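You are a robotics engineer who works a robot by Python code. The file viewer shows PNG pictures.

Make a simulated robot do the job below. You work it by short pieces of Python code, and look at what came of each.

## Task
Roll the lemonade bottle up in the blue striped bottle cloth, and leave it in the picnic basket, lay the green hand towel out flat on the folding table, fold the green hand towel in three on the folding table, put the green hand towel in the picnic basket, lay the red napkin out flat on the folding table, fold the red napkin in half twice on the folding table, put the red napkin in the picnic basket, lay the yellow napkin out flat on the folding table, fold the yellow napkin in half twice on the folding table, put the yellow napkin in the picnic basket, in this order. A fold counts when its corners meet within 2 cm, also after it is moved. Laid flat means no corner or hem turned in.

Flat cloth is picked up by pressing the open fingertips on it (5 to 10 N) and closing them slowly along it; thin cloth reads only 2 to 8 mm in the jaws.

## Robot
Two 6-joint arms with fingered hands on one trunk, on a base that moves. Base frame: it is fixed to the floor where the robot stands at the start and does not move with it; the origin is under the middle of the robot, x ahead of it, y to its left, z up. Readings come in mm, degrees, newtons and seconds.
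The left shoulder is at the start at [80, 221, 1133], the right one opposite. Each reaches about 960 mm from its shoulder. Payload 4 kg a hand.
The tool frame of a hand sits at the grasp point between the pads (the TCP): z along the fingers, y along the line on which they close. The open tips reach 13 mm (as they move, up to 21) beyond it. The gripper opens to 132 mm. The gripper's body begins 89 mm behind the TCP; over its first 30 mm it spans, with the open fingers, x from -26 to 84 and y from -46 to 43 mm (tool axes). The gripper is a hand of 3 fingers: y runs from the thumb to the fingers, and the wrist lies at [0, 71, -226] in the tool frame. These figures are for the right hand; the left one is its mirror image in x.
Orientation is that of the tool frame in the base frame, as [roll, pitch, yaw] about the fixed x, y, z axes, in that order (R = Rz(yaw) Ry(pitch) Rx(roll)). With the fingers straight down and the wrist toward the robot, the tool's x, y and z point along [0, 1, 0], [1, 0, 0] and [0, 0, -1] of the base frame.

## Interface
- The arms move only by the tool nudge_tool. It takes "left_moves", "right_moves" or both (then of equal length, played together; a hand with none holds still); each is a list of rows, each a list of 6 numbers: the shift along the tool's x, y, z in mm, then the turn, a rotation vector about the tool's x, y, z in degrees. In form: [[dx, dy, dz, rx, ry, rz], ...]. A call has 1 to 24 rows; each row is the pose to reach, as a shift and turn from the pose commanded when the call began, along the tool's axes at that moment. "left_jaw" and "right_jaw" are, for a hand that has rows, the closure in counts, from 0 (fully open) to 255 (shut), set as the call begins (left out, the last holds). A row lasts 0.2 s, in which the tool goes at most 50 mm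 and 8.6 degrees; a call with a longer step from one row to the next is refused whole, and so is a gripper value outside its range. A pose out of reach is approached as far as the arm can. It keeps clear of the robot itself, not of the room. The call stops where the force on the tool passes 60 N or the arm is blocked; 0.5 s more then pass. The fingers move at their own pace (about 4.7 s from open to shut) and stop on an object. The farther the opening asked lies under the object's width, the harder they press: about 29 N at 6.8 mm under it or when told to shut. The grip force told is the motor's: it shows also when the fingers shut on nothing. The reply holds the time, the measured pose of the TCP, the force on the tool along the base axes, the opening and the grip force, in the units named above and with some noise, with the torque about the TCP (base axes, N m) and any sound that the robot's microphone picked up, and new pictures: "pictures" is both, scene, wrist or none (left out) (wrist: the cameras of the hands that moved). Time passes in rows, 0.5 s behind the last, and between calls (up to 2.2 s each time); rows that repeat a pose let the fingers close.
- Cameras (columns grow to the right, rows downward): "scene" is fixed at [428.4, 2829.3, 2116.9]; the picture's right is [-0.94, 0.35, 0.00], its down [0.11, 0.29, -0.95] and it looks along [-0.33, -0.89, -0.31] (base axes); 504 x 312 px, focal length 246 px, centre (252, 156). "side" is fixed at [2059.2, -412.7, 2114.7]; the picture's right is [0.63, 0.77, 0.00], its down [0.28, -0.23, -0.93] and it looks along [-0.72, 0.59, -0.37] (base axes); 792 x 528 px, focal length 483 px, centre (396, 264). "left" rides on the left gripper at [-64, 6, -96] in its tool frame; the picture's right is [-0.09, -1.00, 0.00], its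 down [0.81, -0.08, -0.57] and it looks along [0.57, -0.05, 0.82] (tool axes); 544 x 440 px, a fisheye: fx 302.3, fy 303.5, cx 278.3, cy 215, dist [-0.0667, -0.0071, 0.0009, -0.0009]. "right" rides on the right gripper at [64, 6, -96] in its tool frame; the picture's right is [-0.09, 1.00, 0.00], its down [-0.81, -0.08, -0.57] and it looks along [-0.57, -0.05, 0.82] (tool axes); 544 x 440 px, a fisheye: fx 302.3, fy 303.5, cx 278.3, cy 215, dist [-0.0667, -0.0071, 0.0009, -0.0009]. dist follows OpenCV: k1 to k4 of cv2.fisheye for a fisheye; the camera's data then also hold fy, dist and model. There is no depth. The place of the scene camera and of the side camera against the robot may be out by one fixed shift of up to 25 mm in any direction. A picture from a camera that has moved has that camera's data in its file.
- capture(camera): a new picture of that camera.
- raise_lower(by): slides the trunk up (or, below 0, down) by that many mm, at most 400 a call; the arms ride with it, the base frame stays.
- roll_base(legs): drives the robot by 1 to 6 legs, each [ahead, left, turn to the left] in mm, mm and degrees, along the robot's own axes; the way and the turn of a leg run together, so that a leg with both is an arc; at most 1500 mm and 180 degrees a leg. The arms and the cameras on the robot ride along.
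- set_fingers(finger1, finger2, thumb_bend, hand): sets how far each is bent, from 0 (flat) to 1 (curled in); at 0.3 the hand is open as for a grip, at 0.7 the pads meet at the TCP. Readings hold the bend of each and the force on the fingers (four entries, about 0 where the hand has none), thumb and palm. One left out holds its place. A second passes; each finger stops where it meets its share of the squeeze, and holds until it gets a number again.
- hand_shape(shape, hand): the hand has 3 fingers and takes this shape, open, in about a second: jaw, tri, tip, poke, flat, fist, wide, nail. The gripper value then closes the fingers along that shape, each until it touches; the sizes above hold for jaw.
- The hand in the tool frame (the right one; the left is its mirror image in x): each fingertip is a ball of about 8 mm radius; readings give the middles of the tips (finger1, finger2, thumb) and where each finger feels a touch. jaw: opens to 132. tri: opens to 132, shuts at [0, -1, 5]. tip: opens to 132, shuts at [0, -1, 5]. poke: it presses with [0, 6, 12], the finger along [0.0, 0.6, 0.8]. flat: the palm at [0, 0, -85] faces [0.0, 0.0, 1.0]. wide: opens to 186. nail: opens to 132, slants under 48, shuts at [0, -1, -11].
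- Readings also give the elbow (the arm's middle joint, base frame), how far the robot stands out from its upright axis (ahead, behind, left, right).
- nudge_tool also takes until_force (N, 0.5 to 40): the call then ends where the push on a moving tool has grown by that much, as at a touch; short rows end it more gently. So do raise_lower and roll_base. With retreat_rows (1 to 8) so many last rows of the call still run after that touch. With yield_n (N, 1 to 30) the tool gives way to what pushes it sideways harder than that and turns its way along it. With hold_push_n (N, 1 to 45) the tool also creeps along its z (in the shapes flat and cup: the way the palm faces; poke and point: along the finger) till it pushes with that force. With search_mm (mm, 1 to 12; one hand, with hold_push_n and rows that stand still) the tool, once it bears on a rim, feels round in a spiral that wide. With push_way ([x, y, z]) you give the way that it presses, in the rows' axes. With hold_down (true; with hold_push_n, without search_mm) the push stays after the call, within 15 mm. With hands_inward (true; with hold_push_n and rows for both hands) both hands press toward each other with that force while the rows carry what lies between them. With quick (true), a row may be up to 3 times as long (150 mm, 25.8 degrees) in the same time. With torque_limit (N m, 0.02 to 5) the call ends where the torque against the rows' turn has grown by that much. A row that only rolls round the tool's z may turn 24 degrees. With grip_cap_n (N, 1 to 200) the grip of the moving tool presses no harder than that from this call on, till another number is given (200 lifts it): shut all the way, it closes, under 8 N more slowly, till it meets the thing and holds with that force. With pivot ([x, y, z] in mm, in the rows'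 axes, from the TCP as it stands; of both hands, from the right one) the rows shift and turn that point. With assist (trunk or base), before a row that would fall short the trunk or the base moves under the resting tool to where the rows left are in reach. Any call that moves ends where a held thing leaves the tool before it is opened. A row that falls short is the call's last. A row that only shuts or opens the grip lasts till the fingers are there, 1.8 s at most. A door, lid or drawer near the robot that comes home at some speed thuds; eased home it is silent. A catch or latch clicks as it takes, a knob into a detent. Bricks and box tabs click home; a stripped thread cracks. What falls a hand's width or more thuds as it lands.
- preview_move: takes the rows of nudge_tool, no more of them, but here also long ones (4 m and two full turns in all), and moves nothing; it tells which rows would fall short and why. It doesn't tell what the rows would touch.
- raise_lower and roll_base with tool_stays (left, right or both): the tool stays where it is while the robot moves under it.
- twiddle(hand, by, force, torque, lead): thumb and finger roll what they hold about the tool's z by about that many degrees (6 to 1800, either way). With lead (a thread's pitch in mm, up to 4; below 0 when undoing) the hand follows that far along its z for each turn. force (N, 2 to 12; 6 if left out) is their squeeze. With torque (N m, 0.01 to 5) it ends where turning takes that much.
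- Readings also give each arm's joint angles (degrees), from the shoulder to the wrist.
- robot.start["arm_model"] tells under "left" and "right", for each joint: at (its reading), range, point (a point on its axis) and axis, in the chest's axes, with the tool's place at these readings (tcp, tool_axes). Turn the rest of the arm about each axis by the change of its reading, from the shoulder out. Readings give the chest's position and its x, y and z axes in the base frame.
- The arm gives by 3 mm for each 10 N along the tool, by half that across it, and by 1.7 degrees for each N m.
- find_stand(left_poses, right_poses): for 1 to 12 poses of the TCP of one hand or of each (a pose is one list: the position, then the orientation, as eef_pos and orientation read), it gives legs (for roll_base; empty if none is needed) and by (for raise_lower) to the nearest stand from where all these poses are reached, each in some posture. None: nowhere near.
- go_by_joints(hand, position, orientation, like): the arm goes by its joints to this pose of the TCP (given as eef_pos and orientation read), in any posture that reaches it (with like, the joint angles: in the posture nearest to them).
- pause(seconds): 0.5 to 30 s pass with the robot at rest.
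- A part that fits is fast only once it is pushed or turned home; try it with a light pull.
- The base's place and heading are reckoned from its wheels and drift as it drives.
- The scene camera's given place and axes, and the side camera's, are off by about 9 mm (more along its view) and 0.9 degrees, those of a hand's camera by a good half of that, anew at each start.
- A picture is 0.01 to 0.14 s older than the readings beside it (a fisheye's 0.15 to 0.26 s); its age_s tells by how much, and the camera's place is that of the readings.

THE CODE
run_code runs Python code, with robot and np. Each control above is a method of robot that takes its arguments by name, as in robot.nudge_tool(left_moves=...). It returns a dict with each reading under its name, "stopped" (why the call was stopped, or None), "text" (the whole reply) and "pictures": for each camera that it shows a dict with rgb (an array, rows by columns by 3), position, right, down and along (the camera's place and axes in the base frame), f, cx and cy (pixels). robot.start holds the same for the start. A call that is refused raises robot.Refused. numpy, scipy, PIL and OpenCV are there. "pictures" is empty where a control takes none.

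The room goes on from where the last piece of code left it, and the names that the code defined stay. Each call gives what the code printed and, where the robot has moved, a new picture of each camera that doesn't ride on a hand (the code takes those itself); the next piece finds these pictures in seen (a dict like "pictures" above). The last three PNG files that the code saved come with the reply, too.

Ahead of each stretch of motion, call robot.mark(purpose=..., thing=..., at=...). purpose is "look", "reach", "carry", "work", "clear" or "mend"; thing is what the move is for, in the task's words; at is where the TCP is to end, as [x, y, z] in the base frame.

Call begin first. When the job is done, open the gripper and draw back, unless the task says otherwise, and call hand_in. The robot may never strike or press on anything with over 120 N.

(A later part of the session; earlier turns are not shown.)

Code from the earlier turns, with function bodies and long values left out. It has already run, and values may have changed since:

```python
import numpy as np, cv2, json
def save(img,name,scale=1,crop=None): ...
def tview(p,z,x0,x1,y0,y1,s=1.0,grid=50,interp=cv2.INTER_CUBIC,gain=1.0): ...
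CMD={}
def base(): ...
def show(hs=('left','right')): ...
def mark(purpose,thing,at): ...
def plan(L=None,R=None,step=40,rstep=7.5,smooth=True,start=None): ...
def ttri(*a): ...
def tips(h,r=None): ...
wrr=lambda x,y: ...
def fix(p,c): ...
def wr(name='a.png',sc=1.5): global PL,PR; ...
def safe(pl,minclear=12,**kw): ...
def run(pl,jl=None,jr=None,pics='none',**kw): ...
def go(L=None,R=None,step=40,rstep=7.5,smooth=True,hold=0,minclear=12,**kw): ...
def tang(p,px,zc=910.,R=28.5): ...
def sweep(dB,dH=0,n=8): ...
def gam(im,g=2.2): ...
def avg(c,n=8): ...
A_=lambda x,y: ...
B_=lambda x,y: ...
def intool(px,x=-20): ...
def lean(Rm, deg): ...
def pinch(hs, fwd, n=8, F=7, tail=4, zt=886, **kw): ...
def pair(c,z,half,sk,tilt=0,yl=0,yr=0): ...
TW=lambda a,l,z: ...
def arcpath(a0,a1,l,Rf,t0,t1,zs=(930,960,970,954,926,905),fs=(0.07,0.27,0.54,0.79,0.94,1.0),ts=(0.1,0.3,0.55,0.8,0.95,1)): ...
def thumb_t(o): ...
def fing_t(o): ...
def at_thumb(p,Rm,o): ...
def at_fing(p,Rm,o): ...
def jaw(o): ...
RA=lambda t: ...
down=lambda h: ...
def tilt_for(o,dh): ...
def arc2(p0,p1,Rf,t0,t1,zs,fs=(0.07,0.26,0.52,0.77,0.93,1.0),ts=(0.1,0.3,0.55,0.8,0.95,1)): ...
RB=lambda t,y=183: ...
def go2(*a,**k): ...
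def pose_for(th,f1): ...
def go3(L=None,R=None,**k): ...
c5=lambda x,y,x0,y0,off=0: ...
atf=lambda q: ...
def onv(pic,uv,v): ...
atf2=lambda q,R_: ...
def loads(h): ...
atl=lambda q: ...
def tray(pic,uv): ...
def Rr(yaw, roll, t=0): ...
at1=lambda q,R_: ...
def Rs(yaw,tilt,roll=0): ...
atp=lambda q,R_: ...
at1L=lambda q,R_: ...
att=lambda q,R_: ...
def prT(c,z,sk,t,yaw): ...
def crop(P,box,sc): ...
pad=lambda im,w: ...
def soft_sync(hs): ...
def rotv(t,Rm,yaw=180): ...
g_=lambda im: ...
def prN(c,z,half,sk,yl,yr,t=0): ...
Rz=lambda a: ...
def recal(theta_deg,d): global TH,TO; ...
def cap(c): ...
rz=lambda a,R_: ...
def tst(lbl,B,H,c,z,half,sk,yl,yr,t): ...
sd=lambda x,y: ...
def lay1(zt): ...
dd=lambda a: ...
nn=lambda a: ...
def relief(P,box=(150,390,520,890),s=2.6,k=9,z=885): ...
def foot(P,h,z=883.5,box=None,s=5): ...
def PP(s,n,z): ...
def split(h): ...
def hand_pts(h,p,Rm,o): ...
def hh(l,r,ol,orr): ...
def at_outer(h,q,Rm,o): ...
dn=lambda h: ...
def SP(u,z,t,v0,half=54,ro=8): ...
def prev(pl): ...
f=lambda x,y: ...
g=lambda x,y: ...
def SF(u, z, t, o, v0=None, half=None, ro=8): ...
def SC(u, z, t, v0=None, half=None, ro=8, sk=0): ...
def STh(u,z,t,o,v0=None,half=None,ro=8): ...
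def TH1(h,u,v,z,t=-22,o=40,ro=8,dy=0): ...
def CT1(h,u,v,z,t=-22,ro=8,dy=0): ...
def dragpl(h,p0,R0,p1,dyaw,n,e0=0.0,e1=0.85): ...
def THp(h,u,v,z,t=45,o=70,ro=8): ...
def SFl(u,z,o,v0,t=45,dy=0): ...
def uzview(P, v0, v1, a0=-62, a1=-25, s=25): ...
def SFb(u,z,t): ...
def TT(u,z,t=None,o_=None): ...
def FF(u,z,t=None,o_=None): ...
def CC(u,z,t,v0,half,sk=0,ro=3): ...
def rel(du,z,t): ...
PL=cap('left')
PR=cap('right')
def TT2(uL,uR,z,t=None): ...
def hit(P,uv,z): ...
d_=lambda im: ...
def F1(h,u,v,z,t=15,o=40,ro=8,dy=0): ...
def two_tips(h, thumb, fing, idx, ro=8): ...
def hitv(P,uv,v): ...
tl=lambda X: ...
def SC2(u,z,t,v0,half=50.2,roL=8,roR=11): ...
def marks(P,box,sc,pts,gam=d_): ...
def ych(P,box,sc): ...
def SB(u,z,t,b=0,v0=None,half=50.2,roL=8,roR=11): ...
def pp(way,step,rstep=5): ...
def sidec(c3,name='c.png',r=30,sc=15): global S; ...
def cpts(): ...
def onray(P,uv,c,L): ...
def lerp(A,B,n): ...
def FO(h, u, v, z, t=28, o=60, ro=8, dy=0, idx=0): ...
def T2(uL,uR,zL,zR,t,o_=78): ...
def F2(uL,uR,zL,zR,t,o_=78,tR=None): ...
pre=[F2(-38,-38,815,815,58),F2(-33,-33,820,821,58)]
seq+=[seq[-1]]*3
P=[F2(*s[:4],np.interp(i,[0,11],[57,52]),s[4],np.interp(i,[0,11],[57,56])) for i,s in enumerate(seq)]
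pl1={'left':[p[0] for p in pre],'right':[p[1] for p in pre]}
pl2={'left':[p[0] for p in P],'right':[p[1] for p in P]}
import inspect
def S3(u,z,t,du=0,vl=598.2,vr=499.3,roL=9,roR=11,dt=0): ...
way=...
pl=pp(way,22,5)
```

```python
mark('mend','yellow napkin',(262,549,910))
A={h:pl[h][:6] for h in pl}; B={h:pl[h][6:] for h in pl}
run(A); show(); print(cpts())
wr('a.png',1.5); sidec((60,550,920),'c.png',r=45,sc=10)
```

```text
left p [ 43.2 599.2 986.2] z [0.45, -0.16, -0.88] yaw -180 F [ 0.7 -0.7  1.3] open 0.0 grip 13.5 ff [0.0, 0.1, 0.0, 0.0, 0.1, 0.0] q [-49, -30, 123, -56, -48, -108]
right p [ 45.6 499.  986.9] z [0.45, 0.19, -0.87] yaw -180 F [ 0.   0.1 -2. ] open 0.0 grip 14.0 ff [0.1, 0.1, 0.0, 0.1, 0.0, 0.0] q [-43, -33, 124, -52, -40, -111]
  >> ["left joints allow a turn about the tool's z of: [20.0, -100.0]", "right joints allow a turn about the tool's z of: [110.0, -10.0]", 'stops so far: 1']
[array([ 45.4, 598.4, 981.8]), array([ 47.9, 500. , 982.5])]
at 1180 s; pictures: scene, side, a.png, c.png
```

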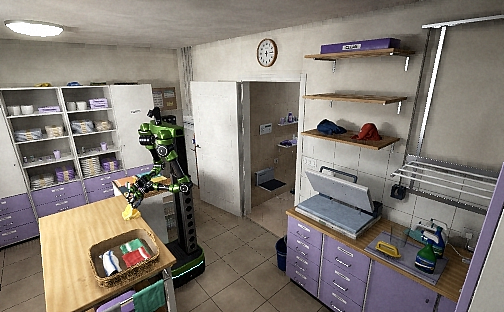

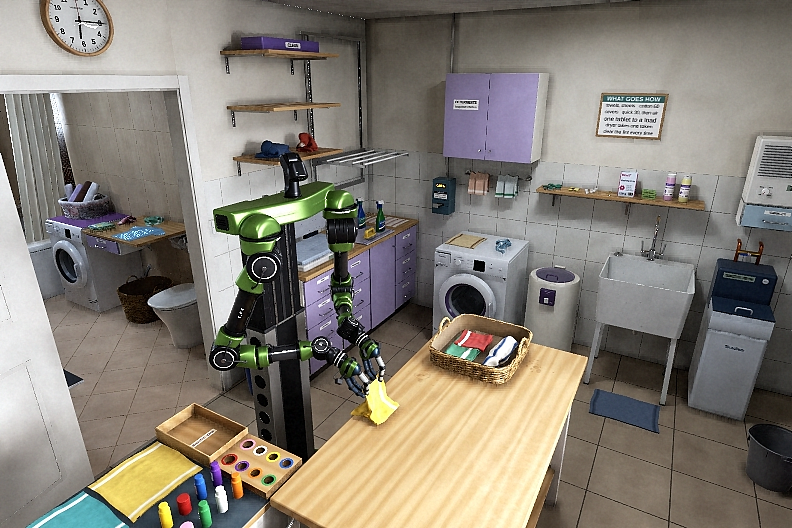

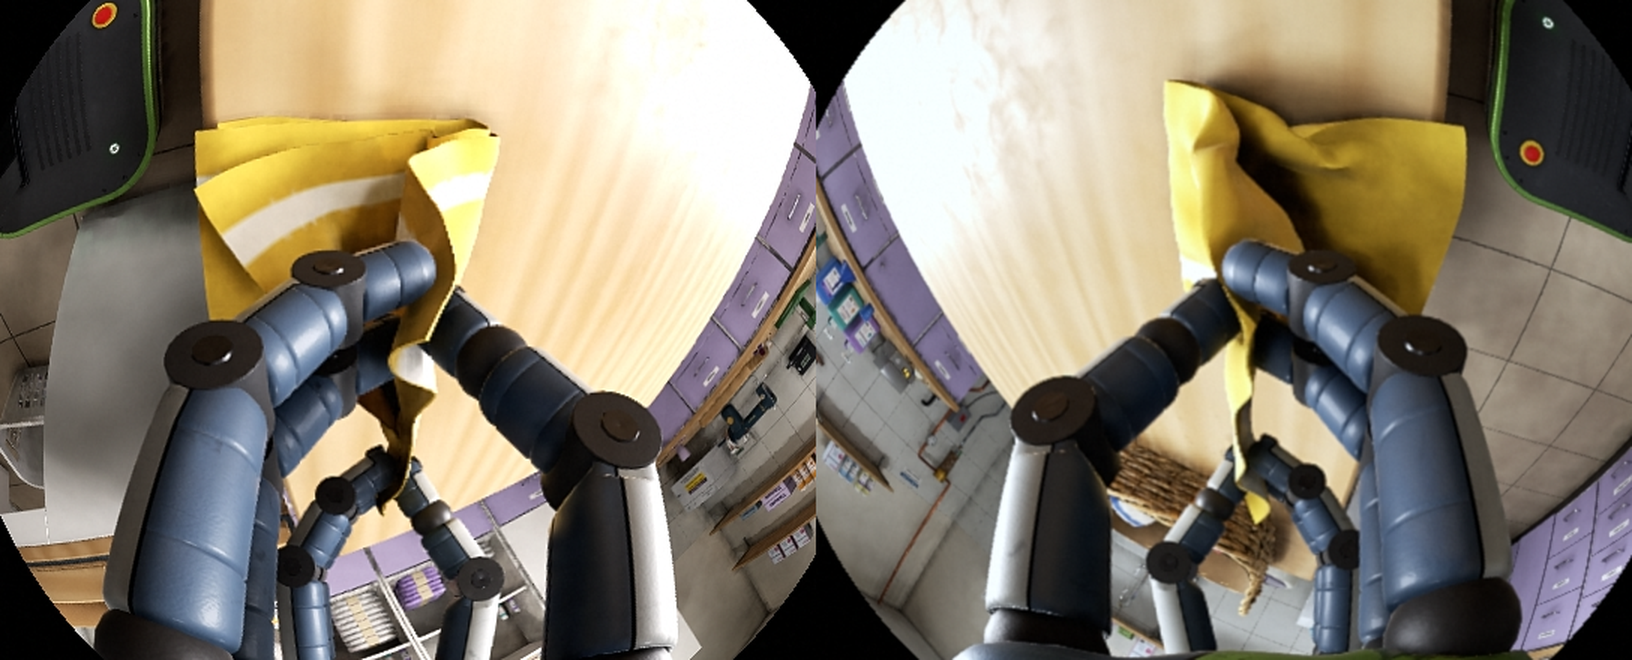

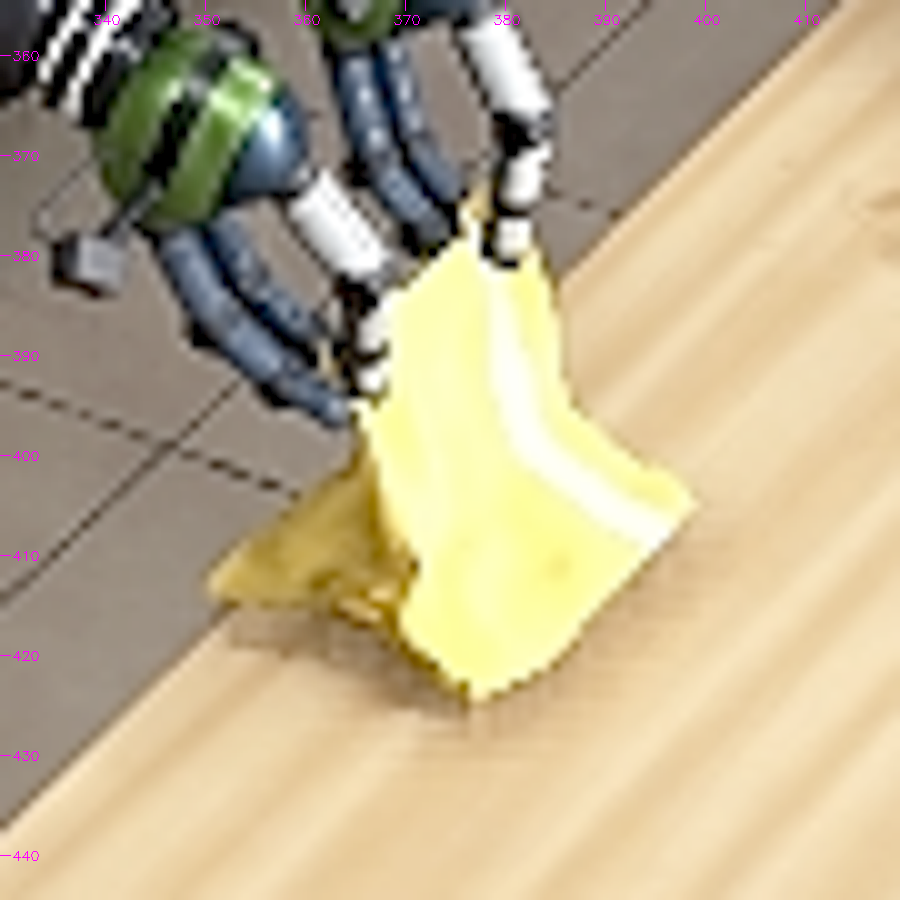

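```python
B1={h:B[h][:7] for h in B}; B2={h:B[h][7:] for h in B}
run(B1); show(); print(cpts())
wr('a.png',1.5); sidec((110,550,920),'c.png',r=45,sc=10)
```

```text
left p [186.4 599.3 988.5] z [-0.12, -0.16, -0.98] yaw 180 F [-1.  -0.8  0.9] open 0.0 grip 14.5 ff [0.1, 0.0, 0.0, 0.0, 0.0, 0.0] q [-20, 6, 103, -4, -75, -156]
right p [186.8 498.6 989.7] z [-0.12, 0.19, -0.97] yaw -180 F [ 0.1  2.  -0.9] open 0.0 grip 14.4 ff [0.0, 0.0, 0.1, 0.0, 0.0, 0.0] q [-17, 5, 104, -1, -74, -159]
  >> ["left joints allow a turn about the tool's z of: [10.0, -80.0]", "right joints allow a turn about the tool's z of: [80.0, -10.0]", 'stops so far: 1']
[array([185.8, 598.5, 983.6]), array([186.2, 499.6, 984.8])]
at 1182 s; pictures: scene, side, a.png, c.png
```

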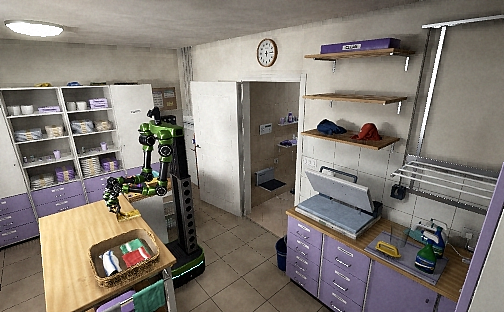

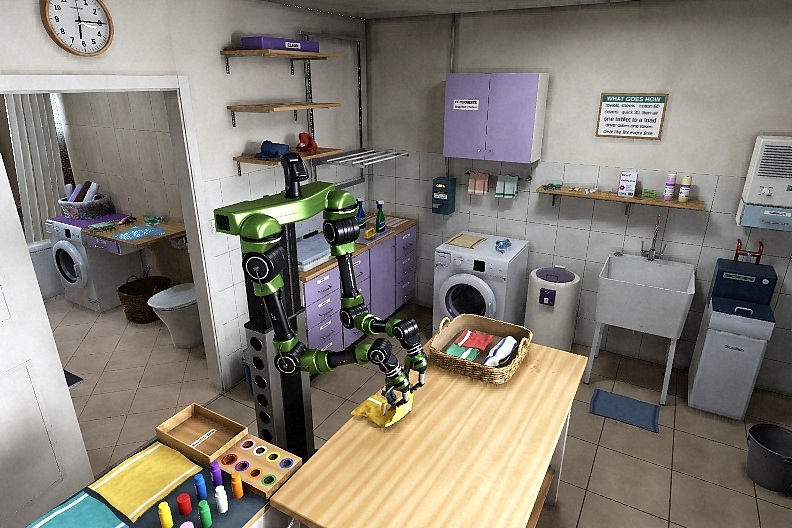

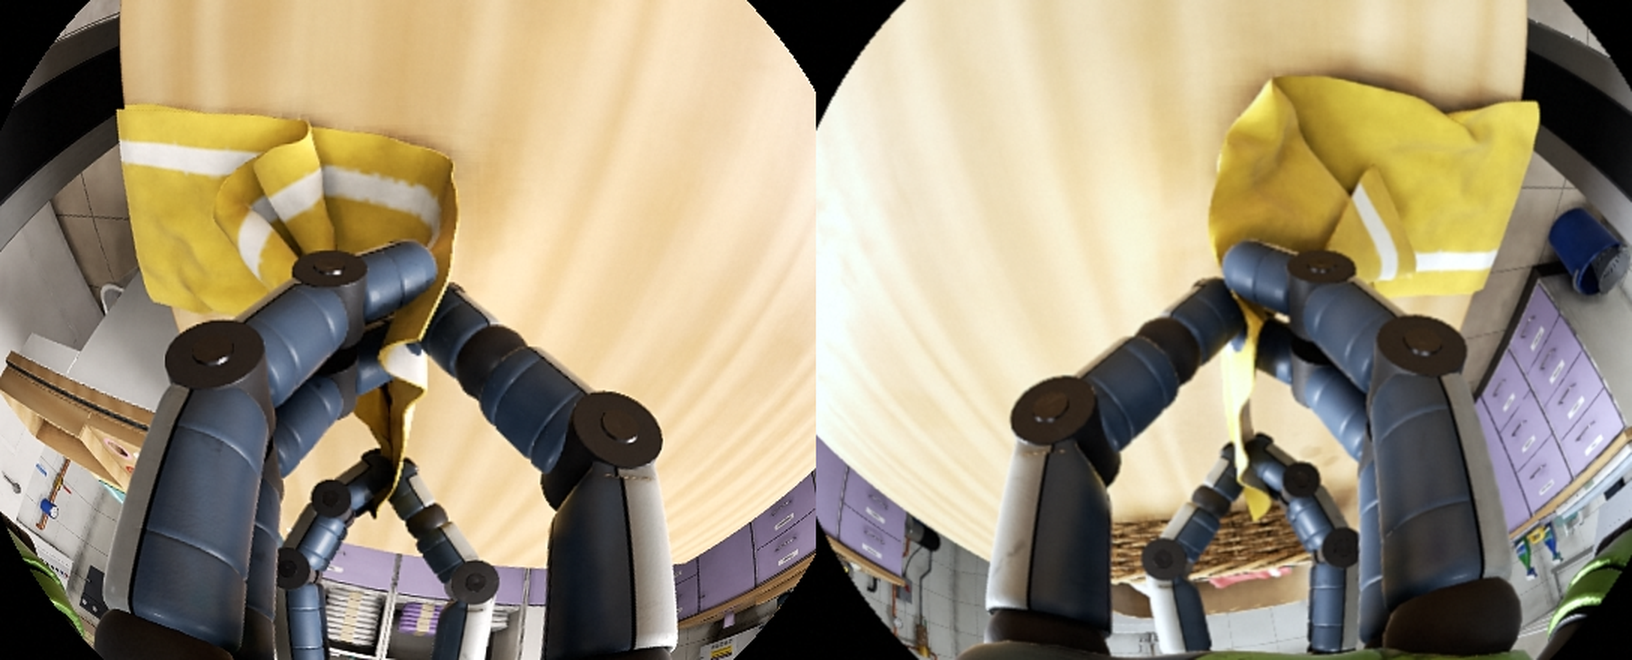

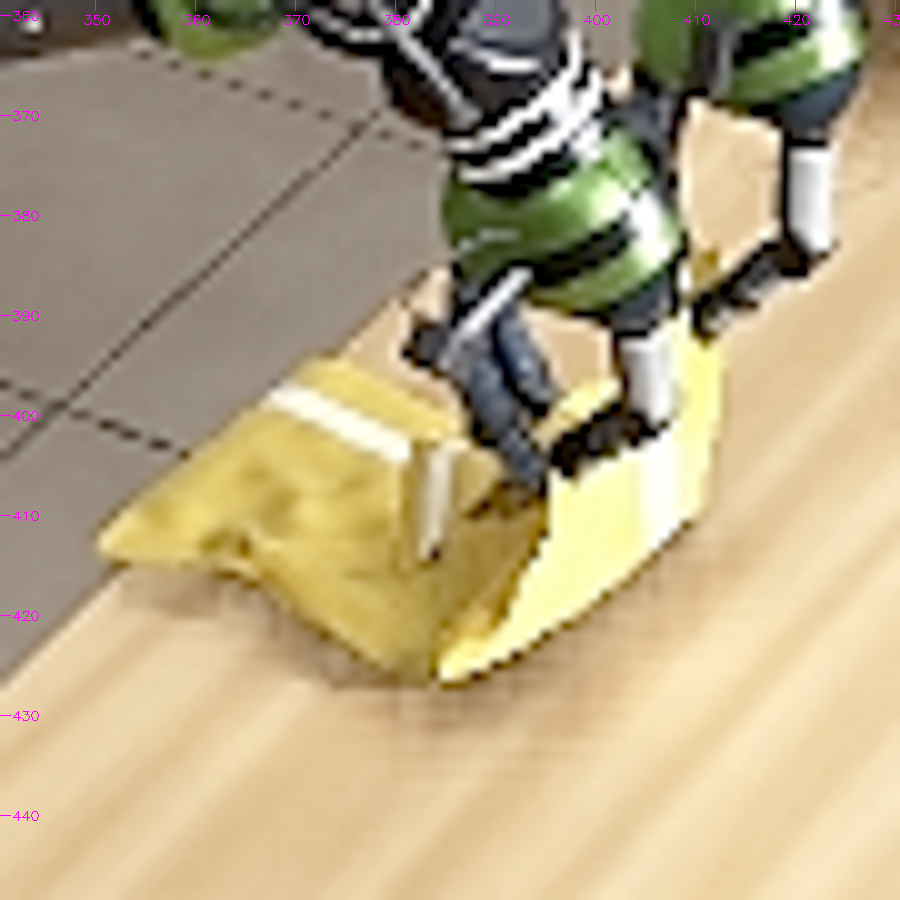

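```python
run(B2); show(); print(cpts())
wr('a.png',1.5); sidec((130,550,900),'c.png',r=45,sc=10)
```

```text
left p [263.7 599.2 913.6] z [-0.48, -0.16, -0.86] yaw 180 F [-2.1 -0.1  0.2] open 0.0 grip 14.0 ff [0.0, 0.0, 0.0, 0.0, 0.0, 0.1] q [-15, 33, 50, 4, -70, -161]
right p [264.1 499.1 914.9] z [-0.48, 0.19, -0.86] yaw -180 F [-1.   2.4  0.7] open 0.0 grip 13.9 ff [0.0, 0.1, 0.1, 0.0, 0.0, 0.0] q [-12, 32, 53, 6, -71, -163]
  >> ["left joints allow a turn about the tool's z of: [10.0, -50.0]", "right joints allow a turn about the tool's z of: [50.0, 0.0]", 'stops so far: 1']
[array([261.3, 598.4, 909.3]), array([261.8, 500. , 910.6])]
at 1184 s; pictures: scene, side, a.png, c.png
```

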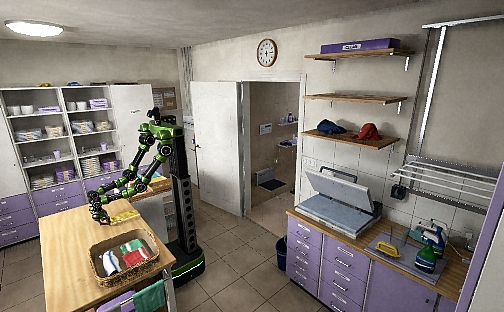

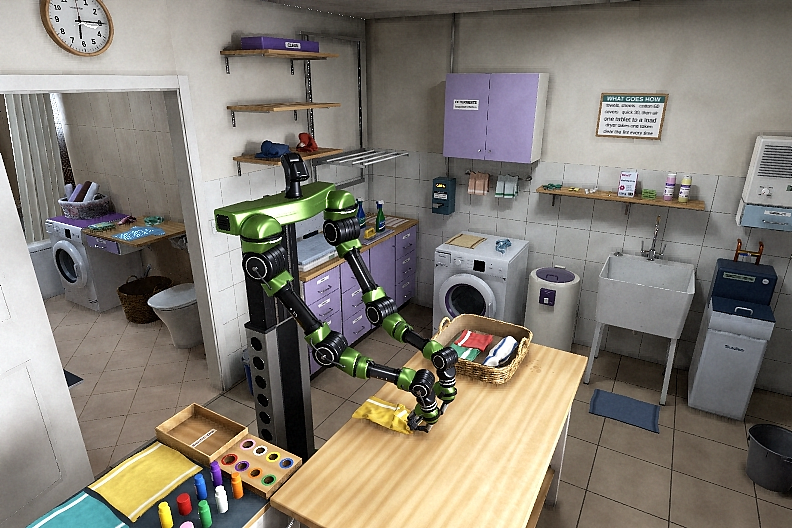

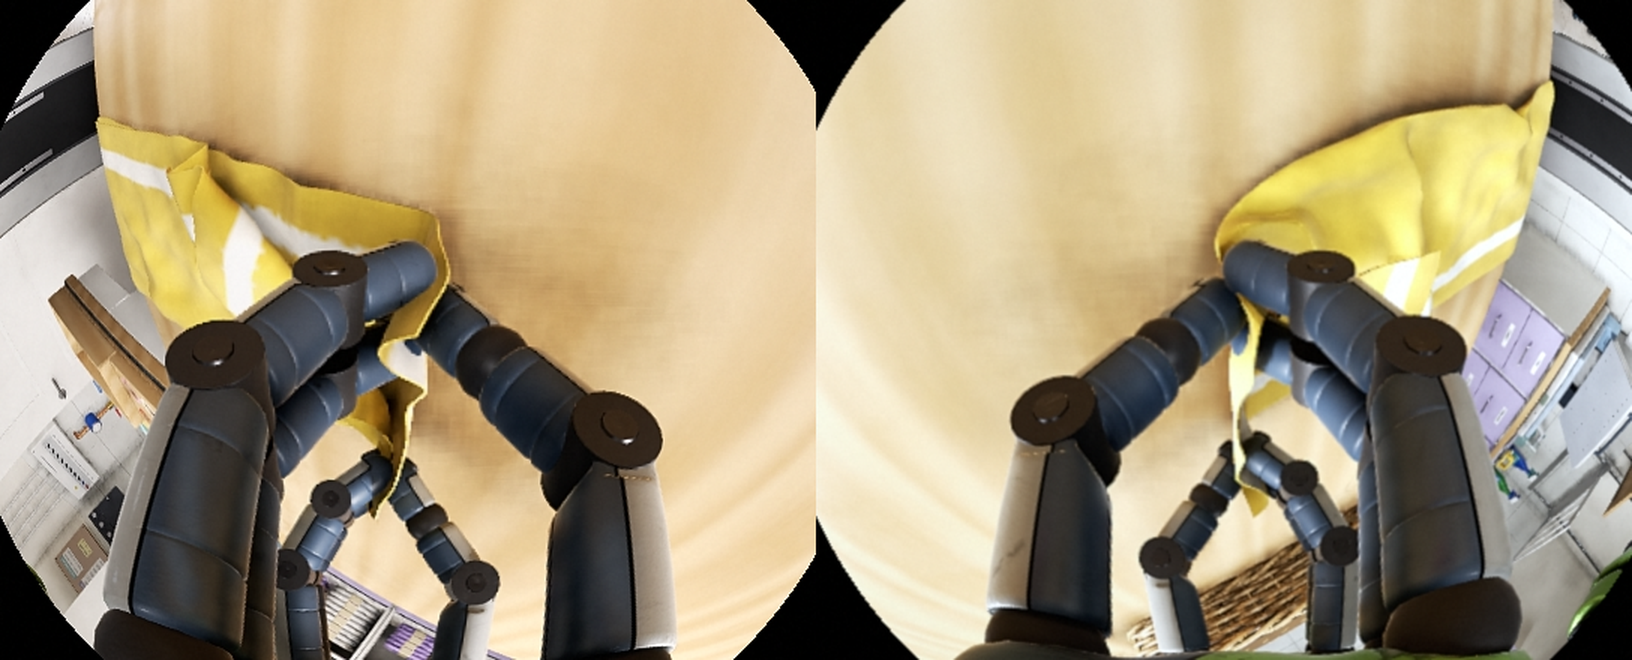

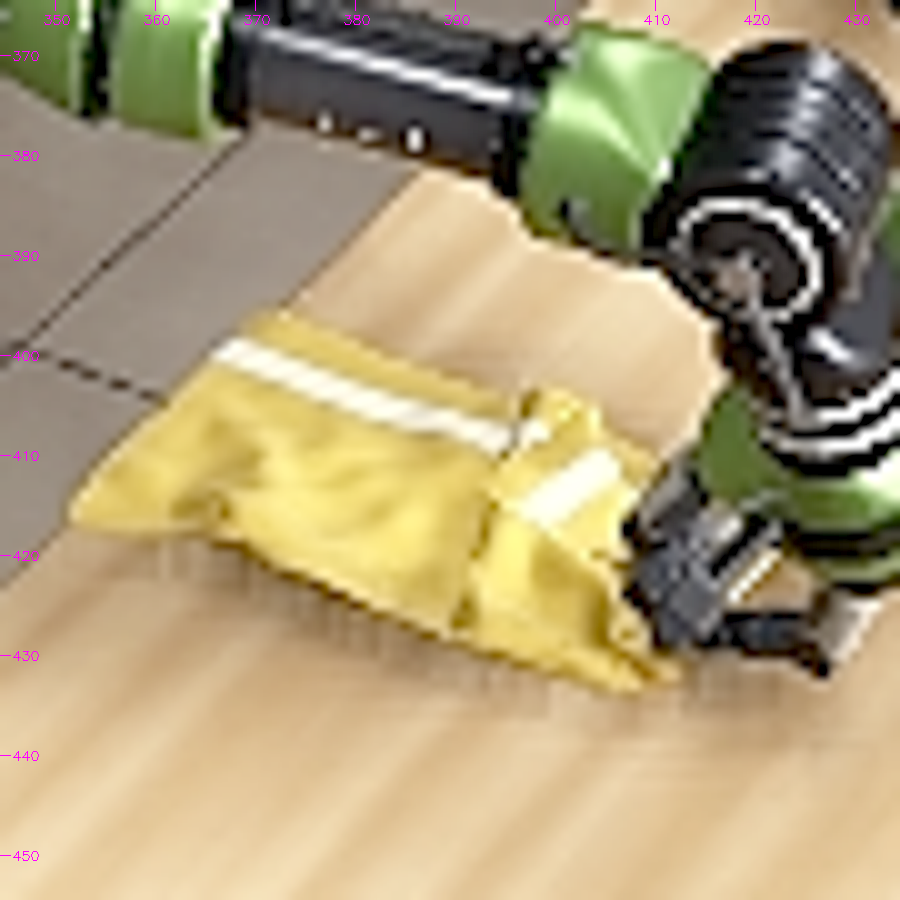

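```python
VL=598.4; VR=499.8; ROL=9; ROR=11
way=[T2(289,289,902,902,-29,40),T2(318,318,904,904,-24,40),T2(322,322,945,945,-18,40),T2(270,270,1005,1005,-8,40),T2(190,190,1030,1030,2,40)]
p1=pp(way[:1],3.2,5); 
print(len(p1['left']))
st={h:p1[h][-1] for h in p1}
p2=plan([w[0] for w in way[1:]],[w[1] for w in way[1:]],[10,18,32,32],5,start=st)
pl={h:p1[h]+p2[h] for h in p1}; print(len(pl['left']))
safe(pl,-14)
for h in pl: print(h,[np.round(p[0]).tolist() for p in pl[h][:12]])
```

```text
2
12
left rows 12 worst 0.0@5 maxjump 13 end [-24, -1, 116, -10, -74, -154] clear 86 hand/table
right rows 12 worst 0.0@2 maxjump 13 end [-20, -2, 118, -5, -73, -157] clear 85 hand/table
  arm-arm 44 hand/hand
left [[265.0, 599.0, 917.0], [266.0, 599.0, 919.0], [280.0, 599.0, 919.0], [290.0, 599.0, 919.0], [294.0, 599.0, 920.0], [296.0, 599.0, 936.0], [296.0, 599.0, 959.0], [281.0, 599.0, 984.0], [253.0, 599.0, 1007.0], [225.0, 599.0, 1020.0], [195.0, 599.0, 1029.0], [161.0, 599.0, 1033.0]]
right [[265.0, 499.0, 917.0], [266.0, 499.0, 919.0], [280.0, 499.0, 919.0], [290.0, 499.0, 919.0], [294.0, 499.0, 920.0], [296.0, 499.0, 936.0], [296.0, 499.0, 959.0], [281.0, 499.0, 984.0], [253.0, 499.0, 1007.0], [225.0, 499.0, 1020.0], [195.0, 499.0, 1029.0], [161.0, 499.0, 1033.0]]
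at 1184 s; pictures: none, as the robot has not moved
```

```python
p1={h:lerp(CMD[h],way[0][i],7) for i,h in enumerate(('left','right'))}
pl={h:p1[h]+p2[h] for h in p1}; safe(pl,-14)
mark('clear','yellow napkin',(161,549,1033))
run(pl,jaw(40),jaw(40)); show()
wr('a.png',1.5); sidec((130,550,900),'c.png',r=45,sc=10)
```

```text
left rows 17 worst 0.0@10 maxjump 13 end [-24, -1, 116, -10, -74, -154] clear 84 hand/table
right rows 17 worst 0.0@0 maxjump 13 end [-20, -2, 118, -5, -73, -157] clear 84 hand/table
  arm-arm 44 hand/hand
left p [ 159.7  599.1 1032. ] z [0.03, -0.16, -0.99] yaw 180 F [-0.6  1.3  0.3] open 40.2 grip 0.0 ff [0.0, 0.0, 0.1, 0.0, 0.1, 0.1] q [-24, -1, 117, -9, -74, -154]
right p [ 160.5  499.9 1033.3] z [0.03, 0.19, -0.98] yaw -180 F [ 0.8 -0.6 -0.8] open 41.0 grip 0.1 ff [0.0, 0.0, 0.1, 0.0, 0.1, 0.1] q [-20, -2, 118, -6, -73, -157]
  >> ["left joints allow a turn about the tool's z of: [10.0, -70.0]", "right joints allow a turn about the tool's z of: [70.0, -10.0]", 'stops so far: 1']
at 1189 s; pictures: scene, side, a.png, c.png
```

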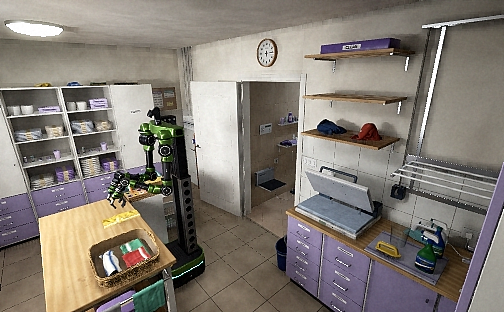

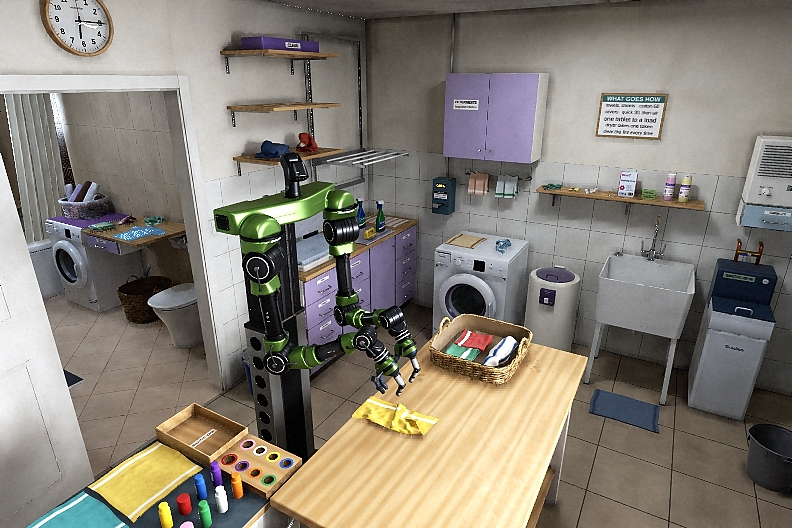

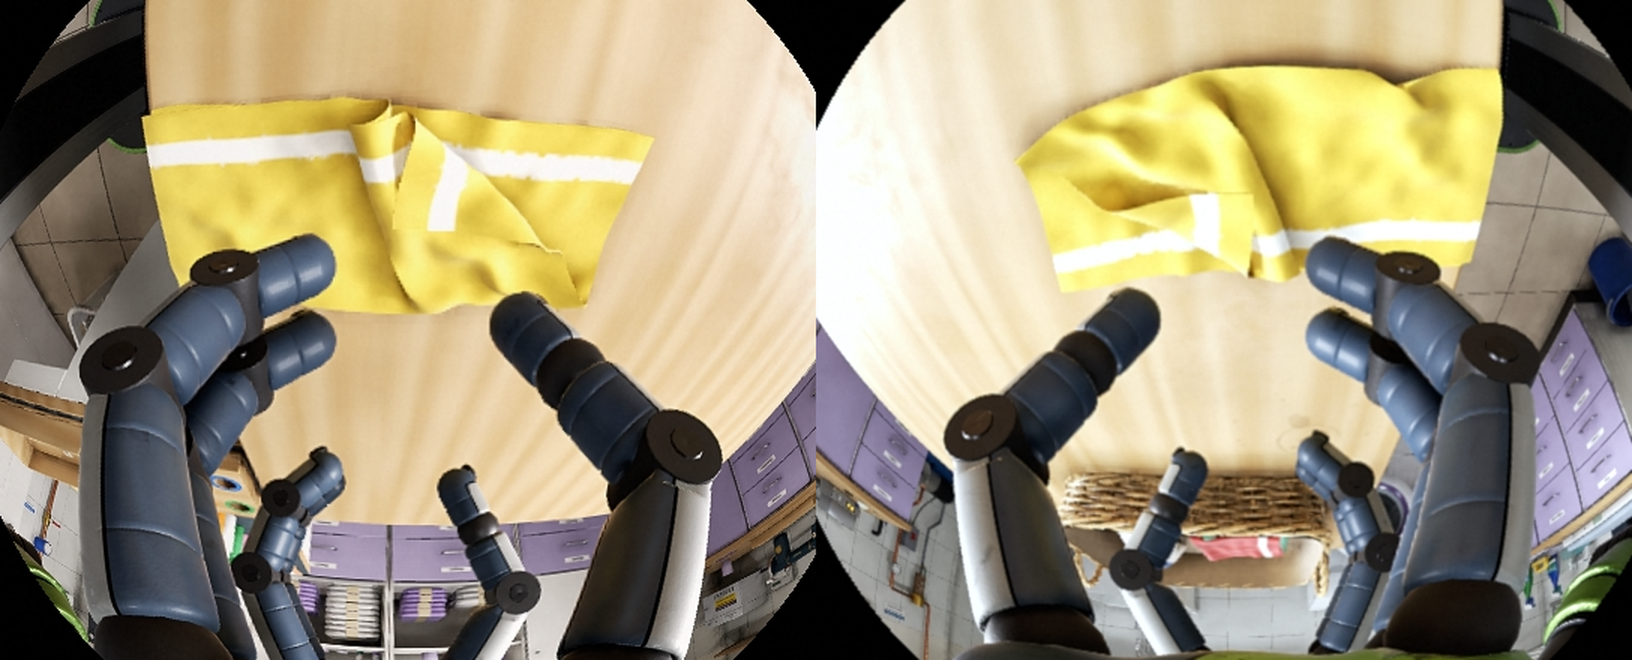

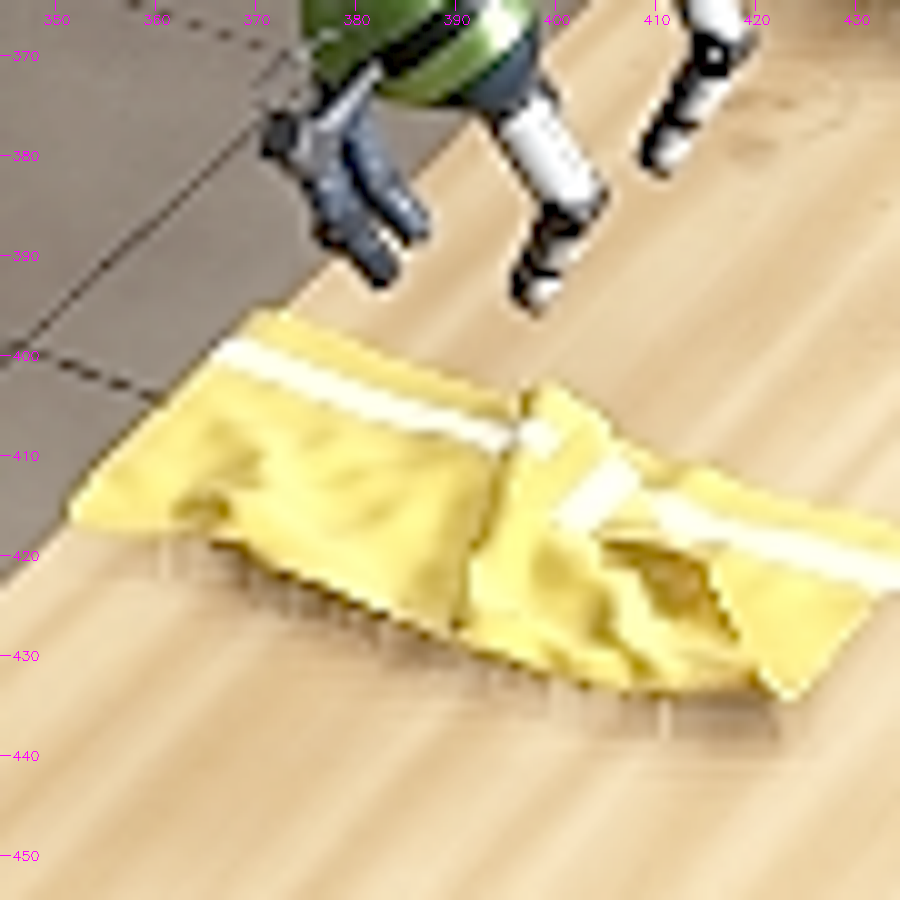

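```python
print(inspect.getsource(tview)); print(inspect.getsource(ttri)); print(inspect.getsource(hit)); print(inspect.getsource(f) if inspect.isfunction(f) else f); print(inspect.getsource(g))
a=tview(PL,885,-40,340,440,660,2.6,True); b=tview(PR,885,-40,340,440,660,2.6,True)
print(type(a), np.array(a).shape)
save(np.hstack([np.array(a),np.array(b)]),'b.png')
```

```text
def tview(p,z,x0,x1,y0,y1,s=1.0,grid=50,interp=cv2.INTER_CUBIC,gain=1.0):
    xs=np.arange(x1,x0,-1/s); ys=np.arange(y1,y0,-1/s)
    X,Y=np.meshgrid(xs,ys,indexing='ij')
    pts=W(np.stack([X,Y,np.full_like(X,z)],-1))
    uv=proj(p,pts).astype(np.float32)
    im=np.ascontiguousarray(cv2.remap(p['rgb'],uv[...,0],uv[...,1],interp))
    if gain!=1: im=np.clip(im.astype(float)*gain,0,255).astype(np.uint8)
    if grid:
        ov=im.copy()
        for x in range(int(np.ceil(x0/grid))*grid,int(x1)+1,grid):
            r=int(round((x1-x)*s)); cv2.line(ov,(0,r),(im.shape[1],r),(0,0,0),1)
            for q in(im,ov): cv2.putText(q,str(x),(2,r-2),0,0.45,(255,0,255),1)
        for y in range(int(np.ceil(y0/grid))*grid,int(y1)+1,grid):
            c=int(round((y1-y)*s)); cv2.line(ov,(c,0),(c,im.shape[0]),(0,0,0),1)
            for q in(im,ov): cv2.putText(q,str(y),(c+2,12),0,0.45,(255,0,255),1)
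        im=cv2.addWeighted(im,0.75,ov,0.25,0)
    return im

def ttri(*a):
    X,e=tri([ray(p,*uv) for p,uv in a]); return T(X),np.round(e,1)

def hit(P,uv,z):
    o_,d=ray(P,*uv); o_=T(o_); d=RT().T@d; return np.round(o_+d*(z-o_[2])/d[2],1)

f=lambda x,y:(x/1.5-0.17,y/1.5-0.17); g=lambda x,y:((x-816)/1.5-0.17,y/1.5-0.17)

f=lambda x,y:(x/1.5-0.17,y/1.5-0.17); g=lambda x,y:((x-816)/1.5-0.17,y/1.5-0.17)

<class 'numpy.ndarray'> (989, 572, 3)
at 1189 s; pictures: b.png
```

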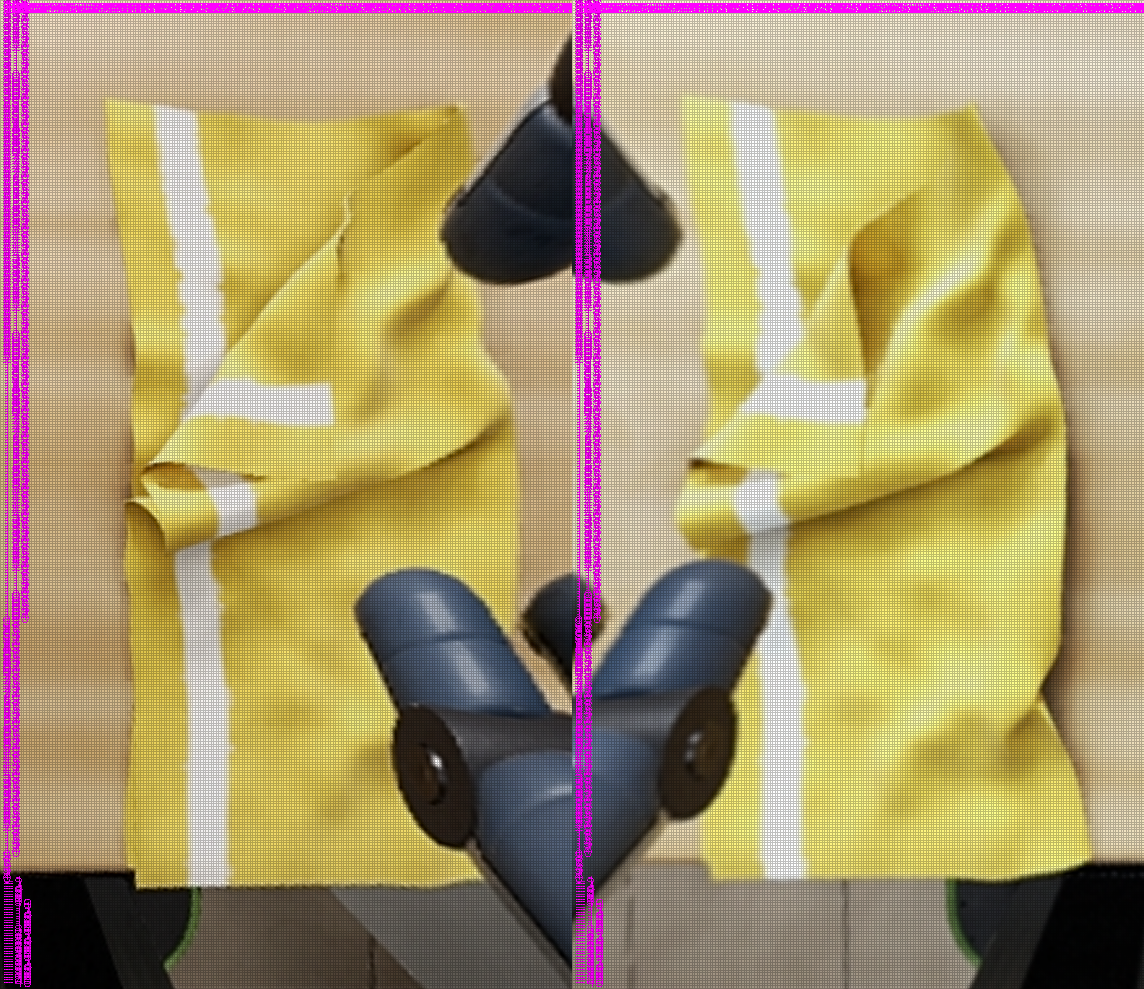

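```python
a=tview(PL,885,-30,170,440,660,3.6,50); b=tview(PR,885,-30,170,440,660,3.6,50)
save(np.hstack([a,b]),'b.png')
print(hit(PL,f(143,117),885),hit(PL,f(150,106),883), hit(PR,g(1471,263),885))
print('hem top corner',ttri((PL,f(143,117)),(PR,g(1471,263))))
print('fold corner',hit(PR,g(1499,69),886), 'kink',hit(PR,g(1401,86),888))
print('far hem',ttri((PL,f(654,138)),(PR,g(1060,292))),'far fold',ttri((PL,f(585,307)),(PR,g(1014,161))))
save(np.hstack([crop(PL,(80,55,160,215),6),crop(PR,(400,30,480,190),6)]),'a.png')
```

```text
[ -0.  607.3 885. ] [  4.9 613.3 883. ] [  0.6 607.4 885. ]
hem top corner (array([  0.4, 607.4, 885.2]), array([0.3, 0.3]))
fold corner [  9.3 460.  886. ] kink [ 72.3 479.7 888. ]
far hem (array([304.5, 618.7, 883.2]), array([0.9, 0.9])) far fold (array([287.8, 498. , 904.3]), array([0.1, 0.1]))
at 1189 s; pictures: b.png, a.png
```

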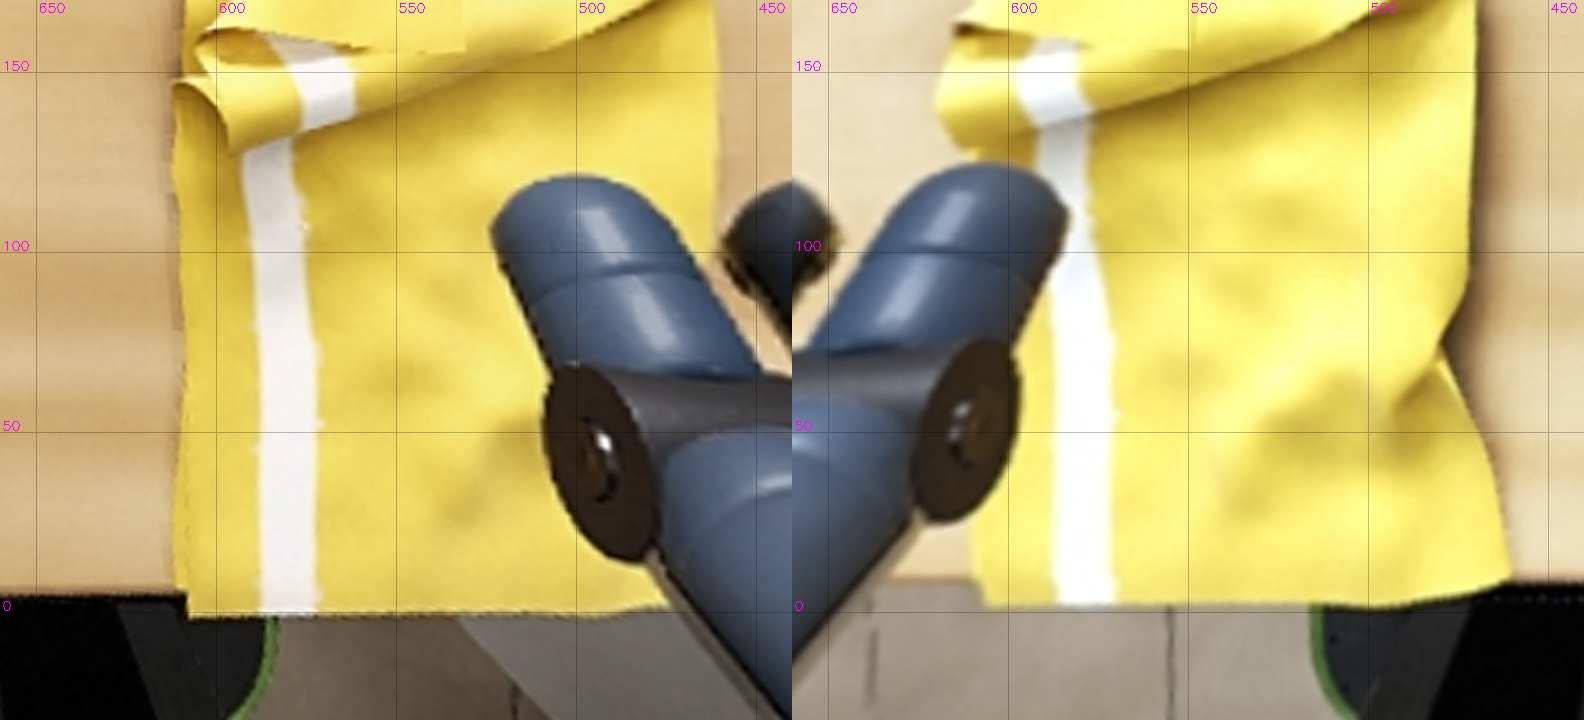

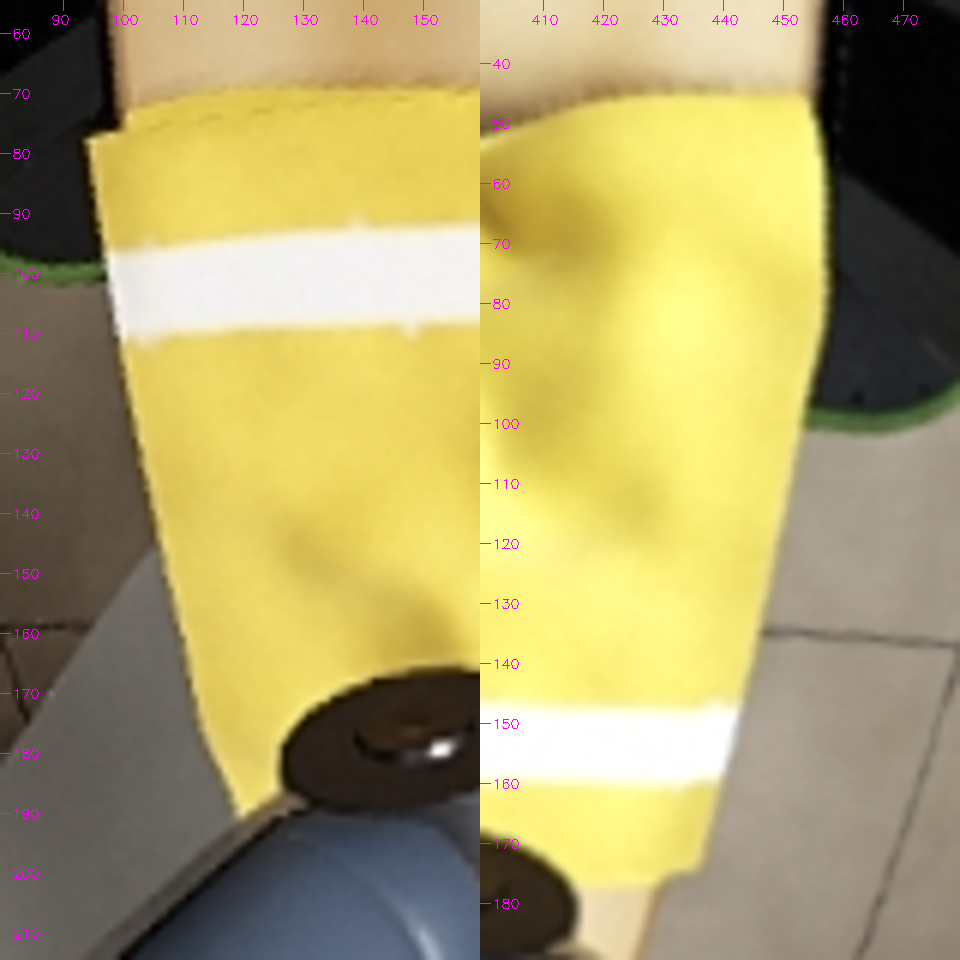

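```python
VL=588; VR=489; ROL=9; ROR=11
way=[T2(135,137,1012,1012,10),T2(85,88,975,975,19),T2(64,68,935,935,24.5),T2(61.5,65.5,905,905,26)]
pl=pp(way,[22,22,18,10],4); print(len(pl['left'])); safe(pl,-30)
for h in pl:
    print(h,[np.round(p+R@[0,47,5])[[0,2]].tolist() for p,R in pl[h]])
mark('reach','yellow napkin',(20,538,885))
run(pl,jaw(78),jaw(78)); show(); print(tips('left'),tips('right'))
wr('a.png',1.5)
```

```text
13
left rows 13 worst 0.0@4 maxjump 9 end [-57, -28, 106, -69, -48, -86] clear 63 hand/table
right rows 13 worst 0.0@3 maxjump 10 end [-45, -33, 108, -70, -35, -87] clear 62 hand/table
  arm-arm 44 hand/hand
left [[94.0, 1021.0], [74.0, 1012.0], [55.0, 1003.0], [38.0, 992.0], [21.0, 977.0], [6.0, 959.0], [-5.0, 942.0], [-14.0, 924.0], [-20.0, 906.0], [-22.0, 892.0], [-23.0, 880.0], [-23.0, 870.0], [-23.0, 863.0]]
right [[94.0, 1021.0], [75.0, 1012.0], [57.0, 1003.0], [40.0, 992.0], [24.0, 977.0], [9.0, 959.0], [-2.0, 942.0], [-10.0, 924.0], [-16.0, 906.0], [-18.0, 892.0], [-19.0, 880.0], [-19.0, 870.0], [-19.0, 863.0]]
left p [ 16.7 589.1 886.6] z [0.43, -0.16, -0.89] yaw -180 F [0.7 0.3 1.2] open 77.9 grip 0.1 ff [0.0, 0.0, 0.1, 0.1, 0.0, 0.1] q [-57, -28, 106, -70, -48, -85]
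right p [ 21.7 487.4 887.9] z [0.43, 0.19, -0.88] yaw 180 F [ 0.7 -1.3 -1.2] open 77.0 grip 0.2 ff [0.0, 0.0, 0.1, 0.0, 0.0, 0.1] q [-45, -33, 108, -71, -35, -86]
  >> ["left joints allow a turn about the tool's z of: [30.0, -300.0]", "right joints allow a turn about the tool's z of: [320.0, -20.0]", 'stops so far: 1']
[[-22.6 600.4 860. ]
 [-23.8 576.2 863.9]
 [ 61.  588.9 903.6]] [[-17.2 476.7 860.5]
 [-18.4 500.  864.3]
 [ 66.7 488.4 905.5]]
at 1193 s; pictures: scene, side, a.png
```

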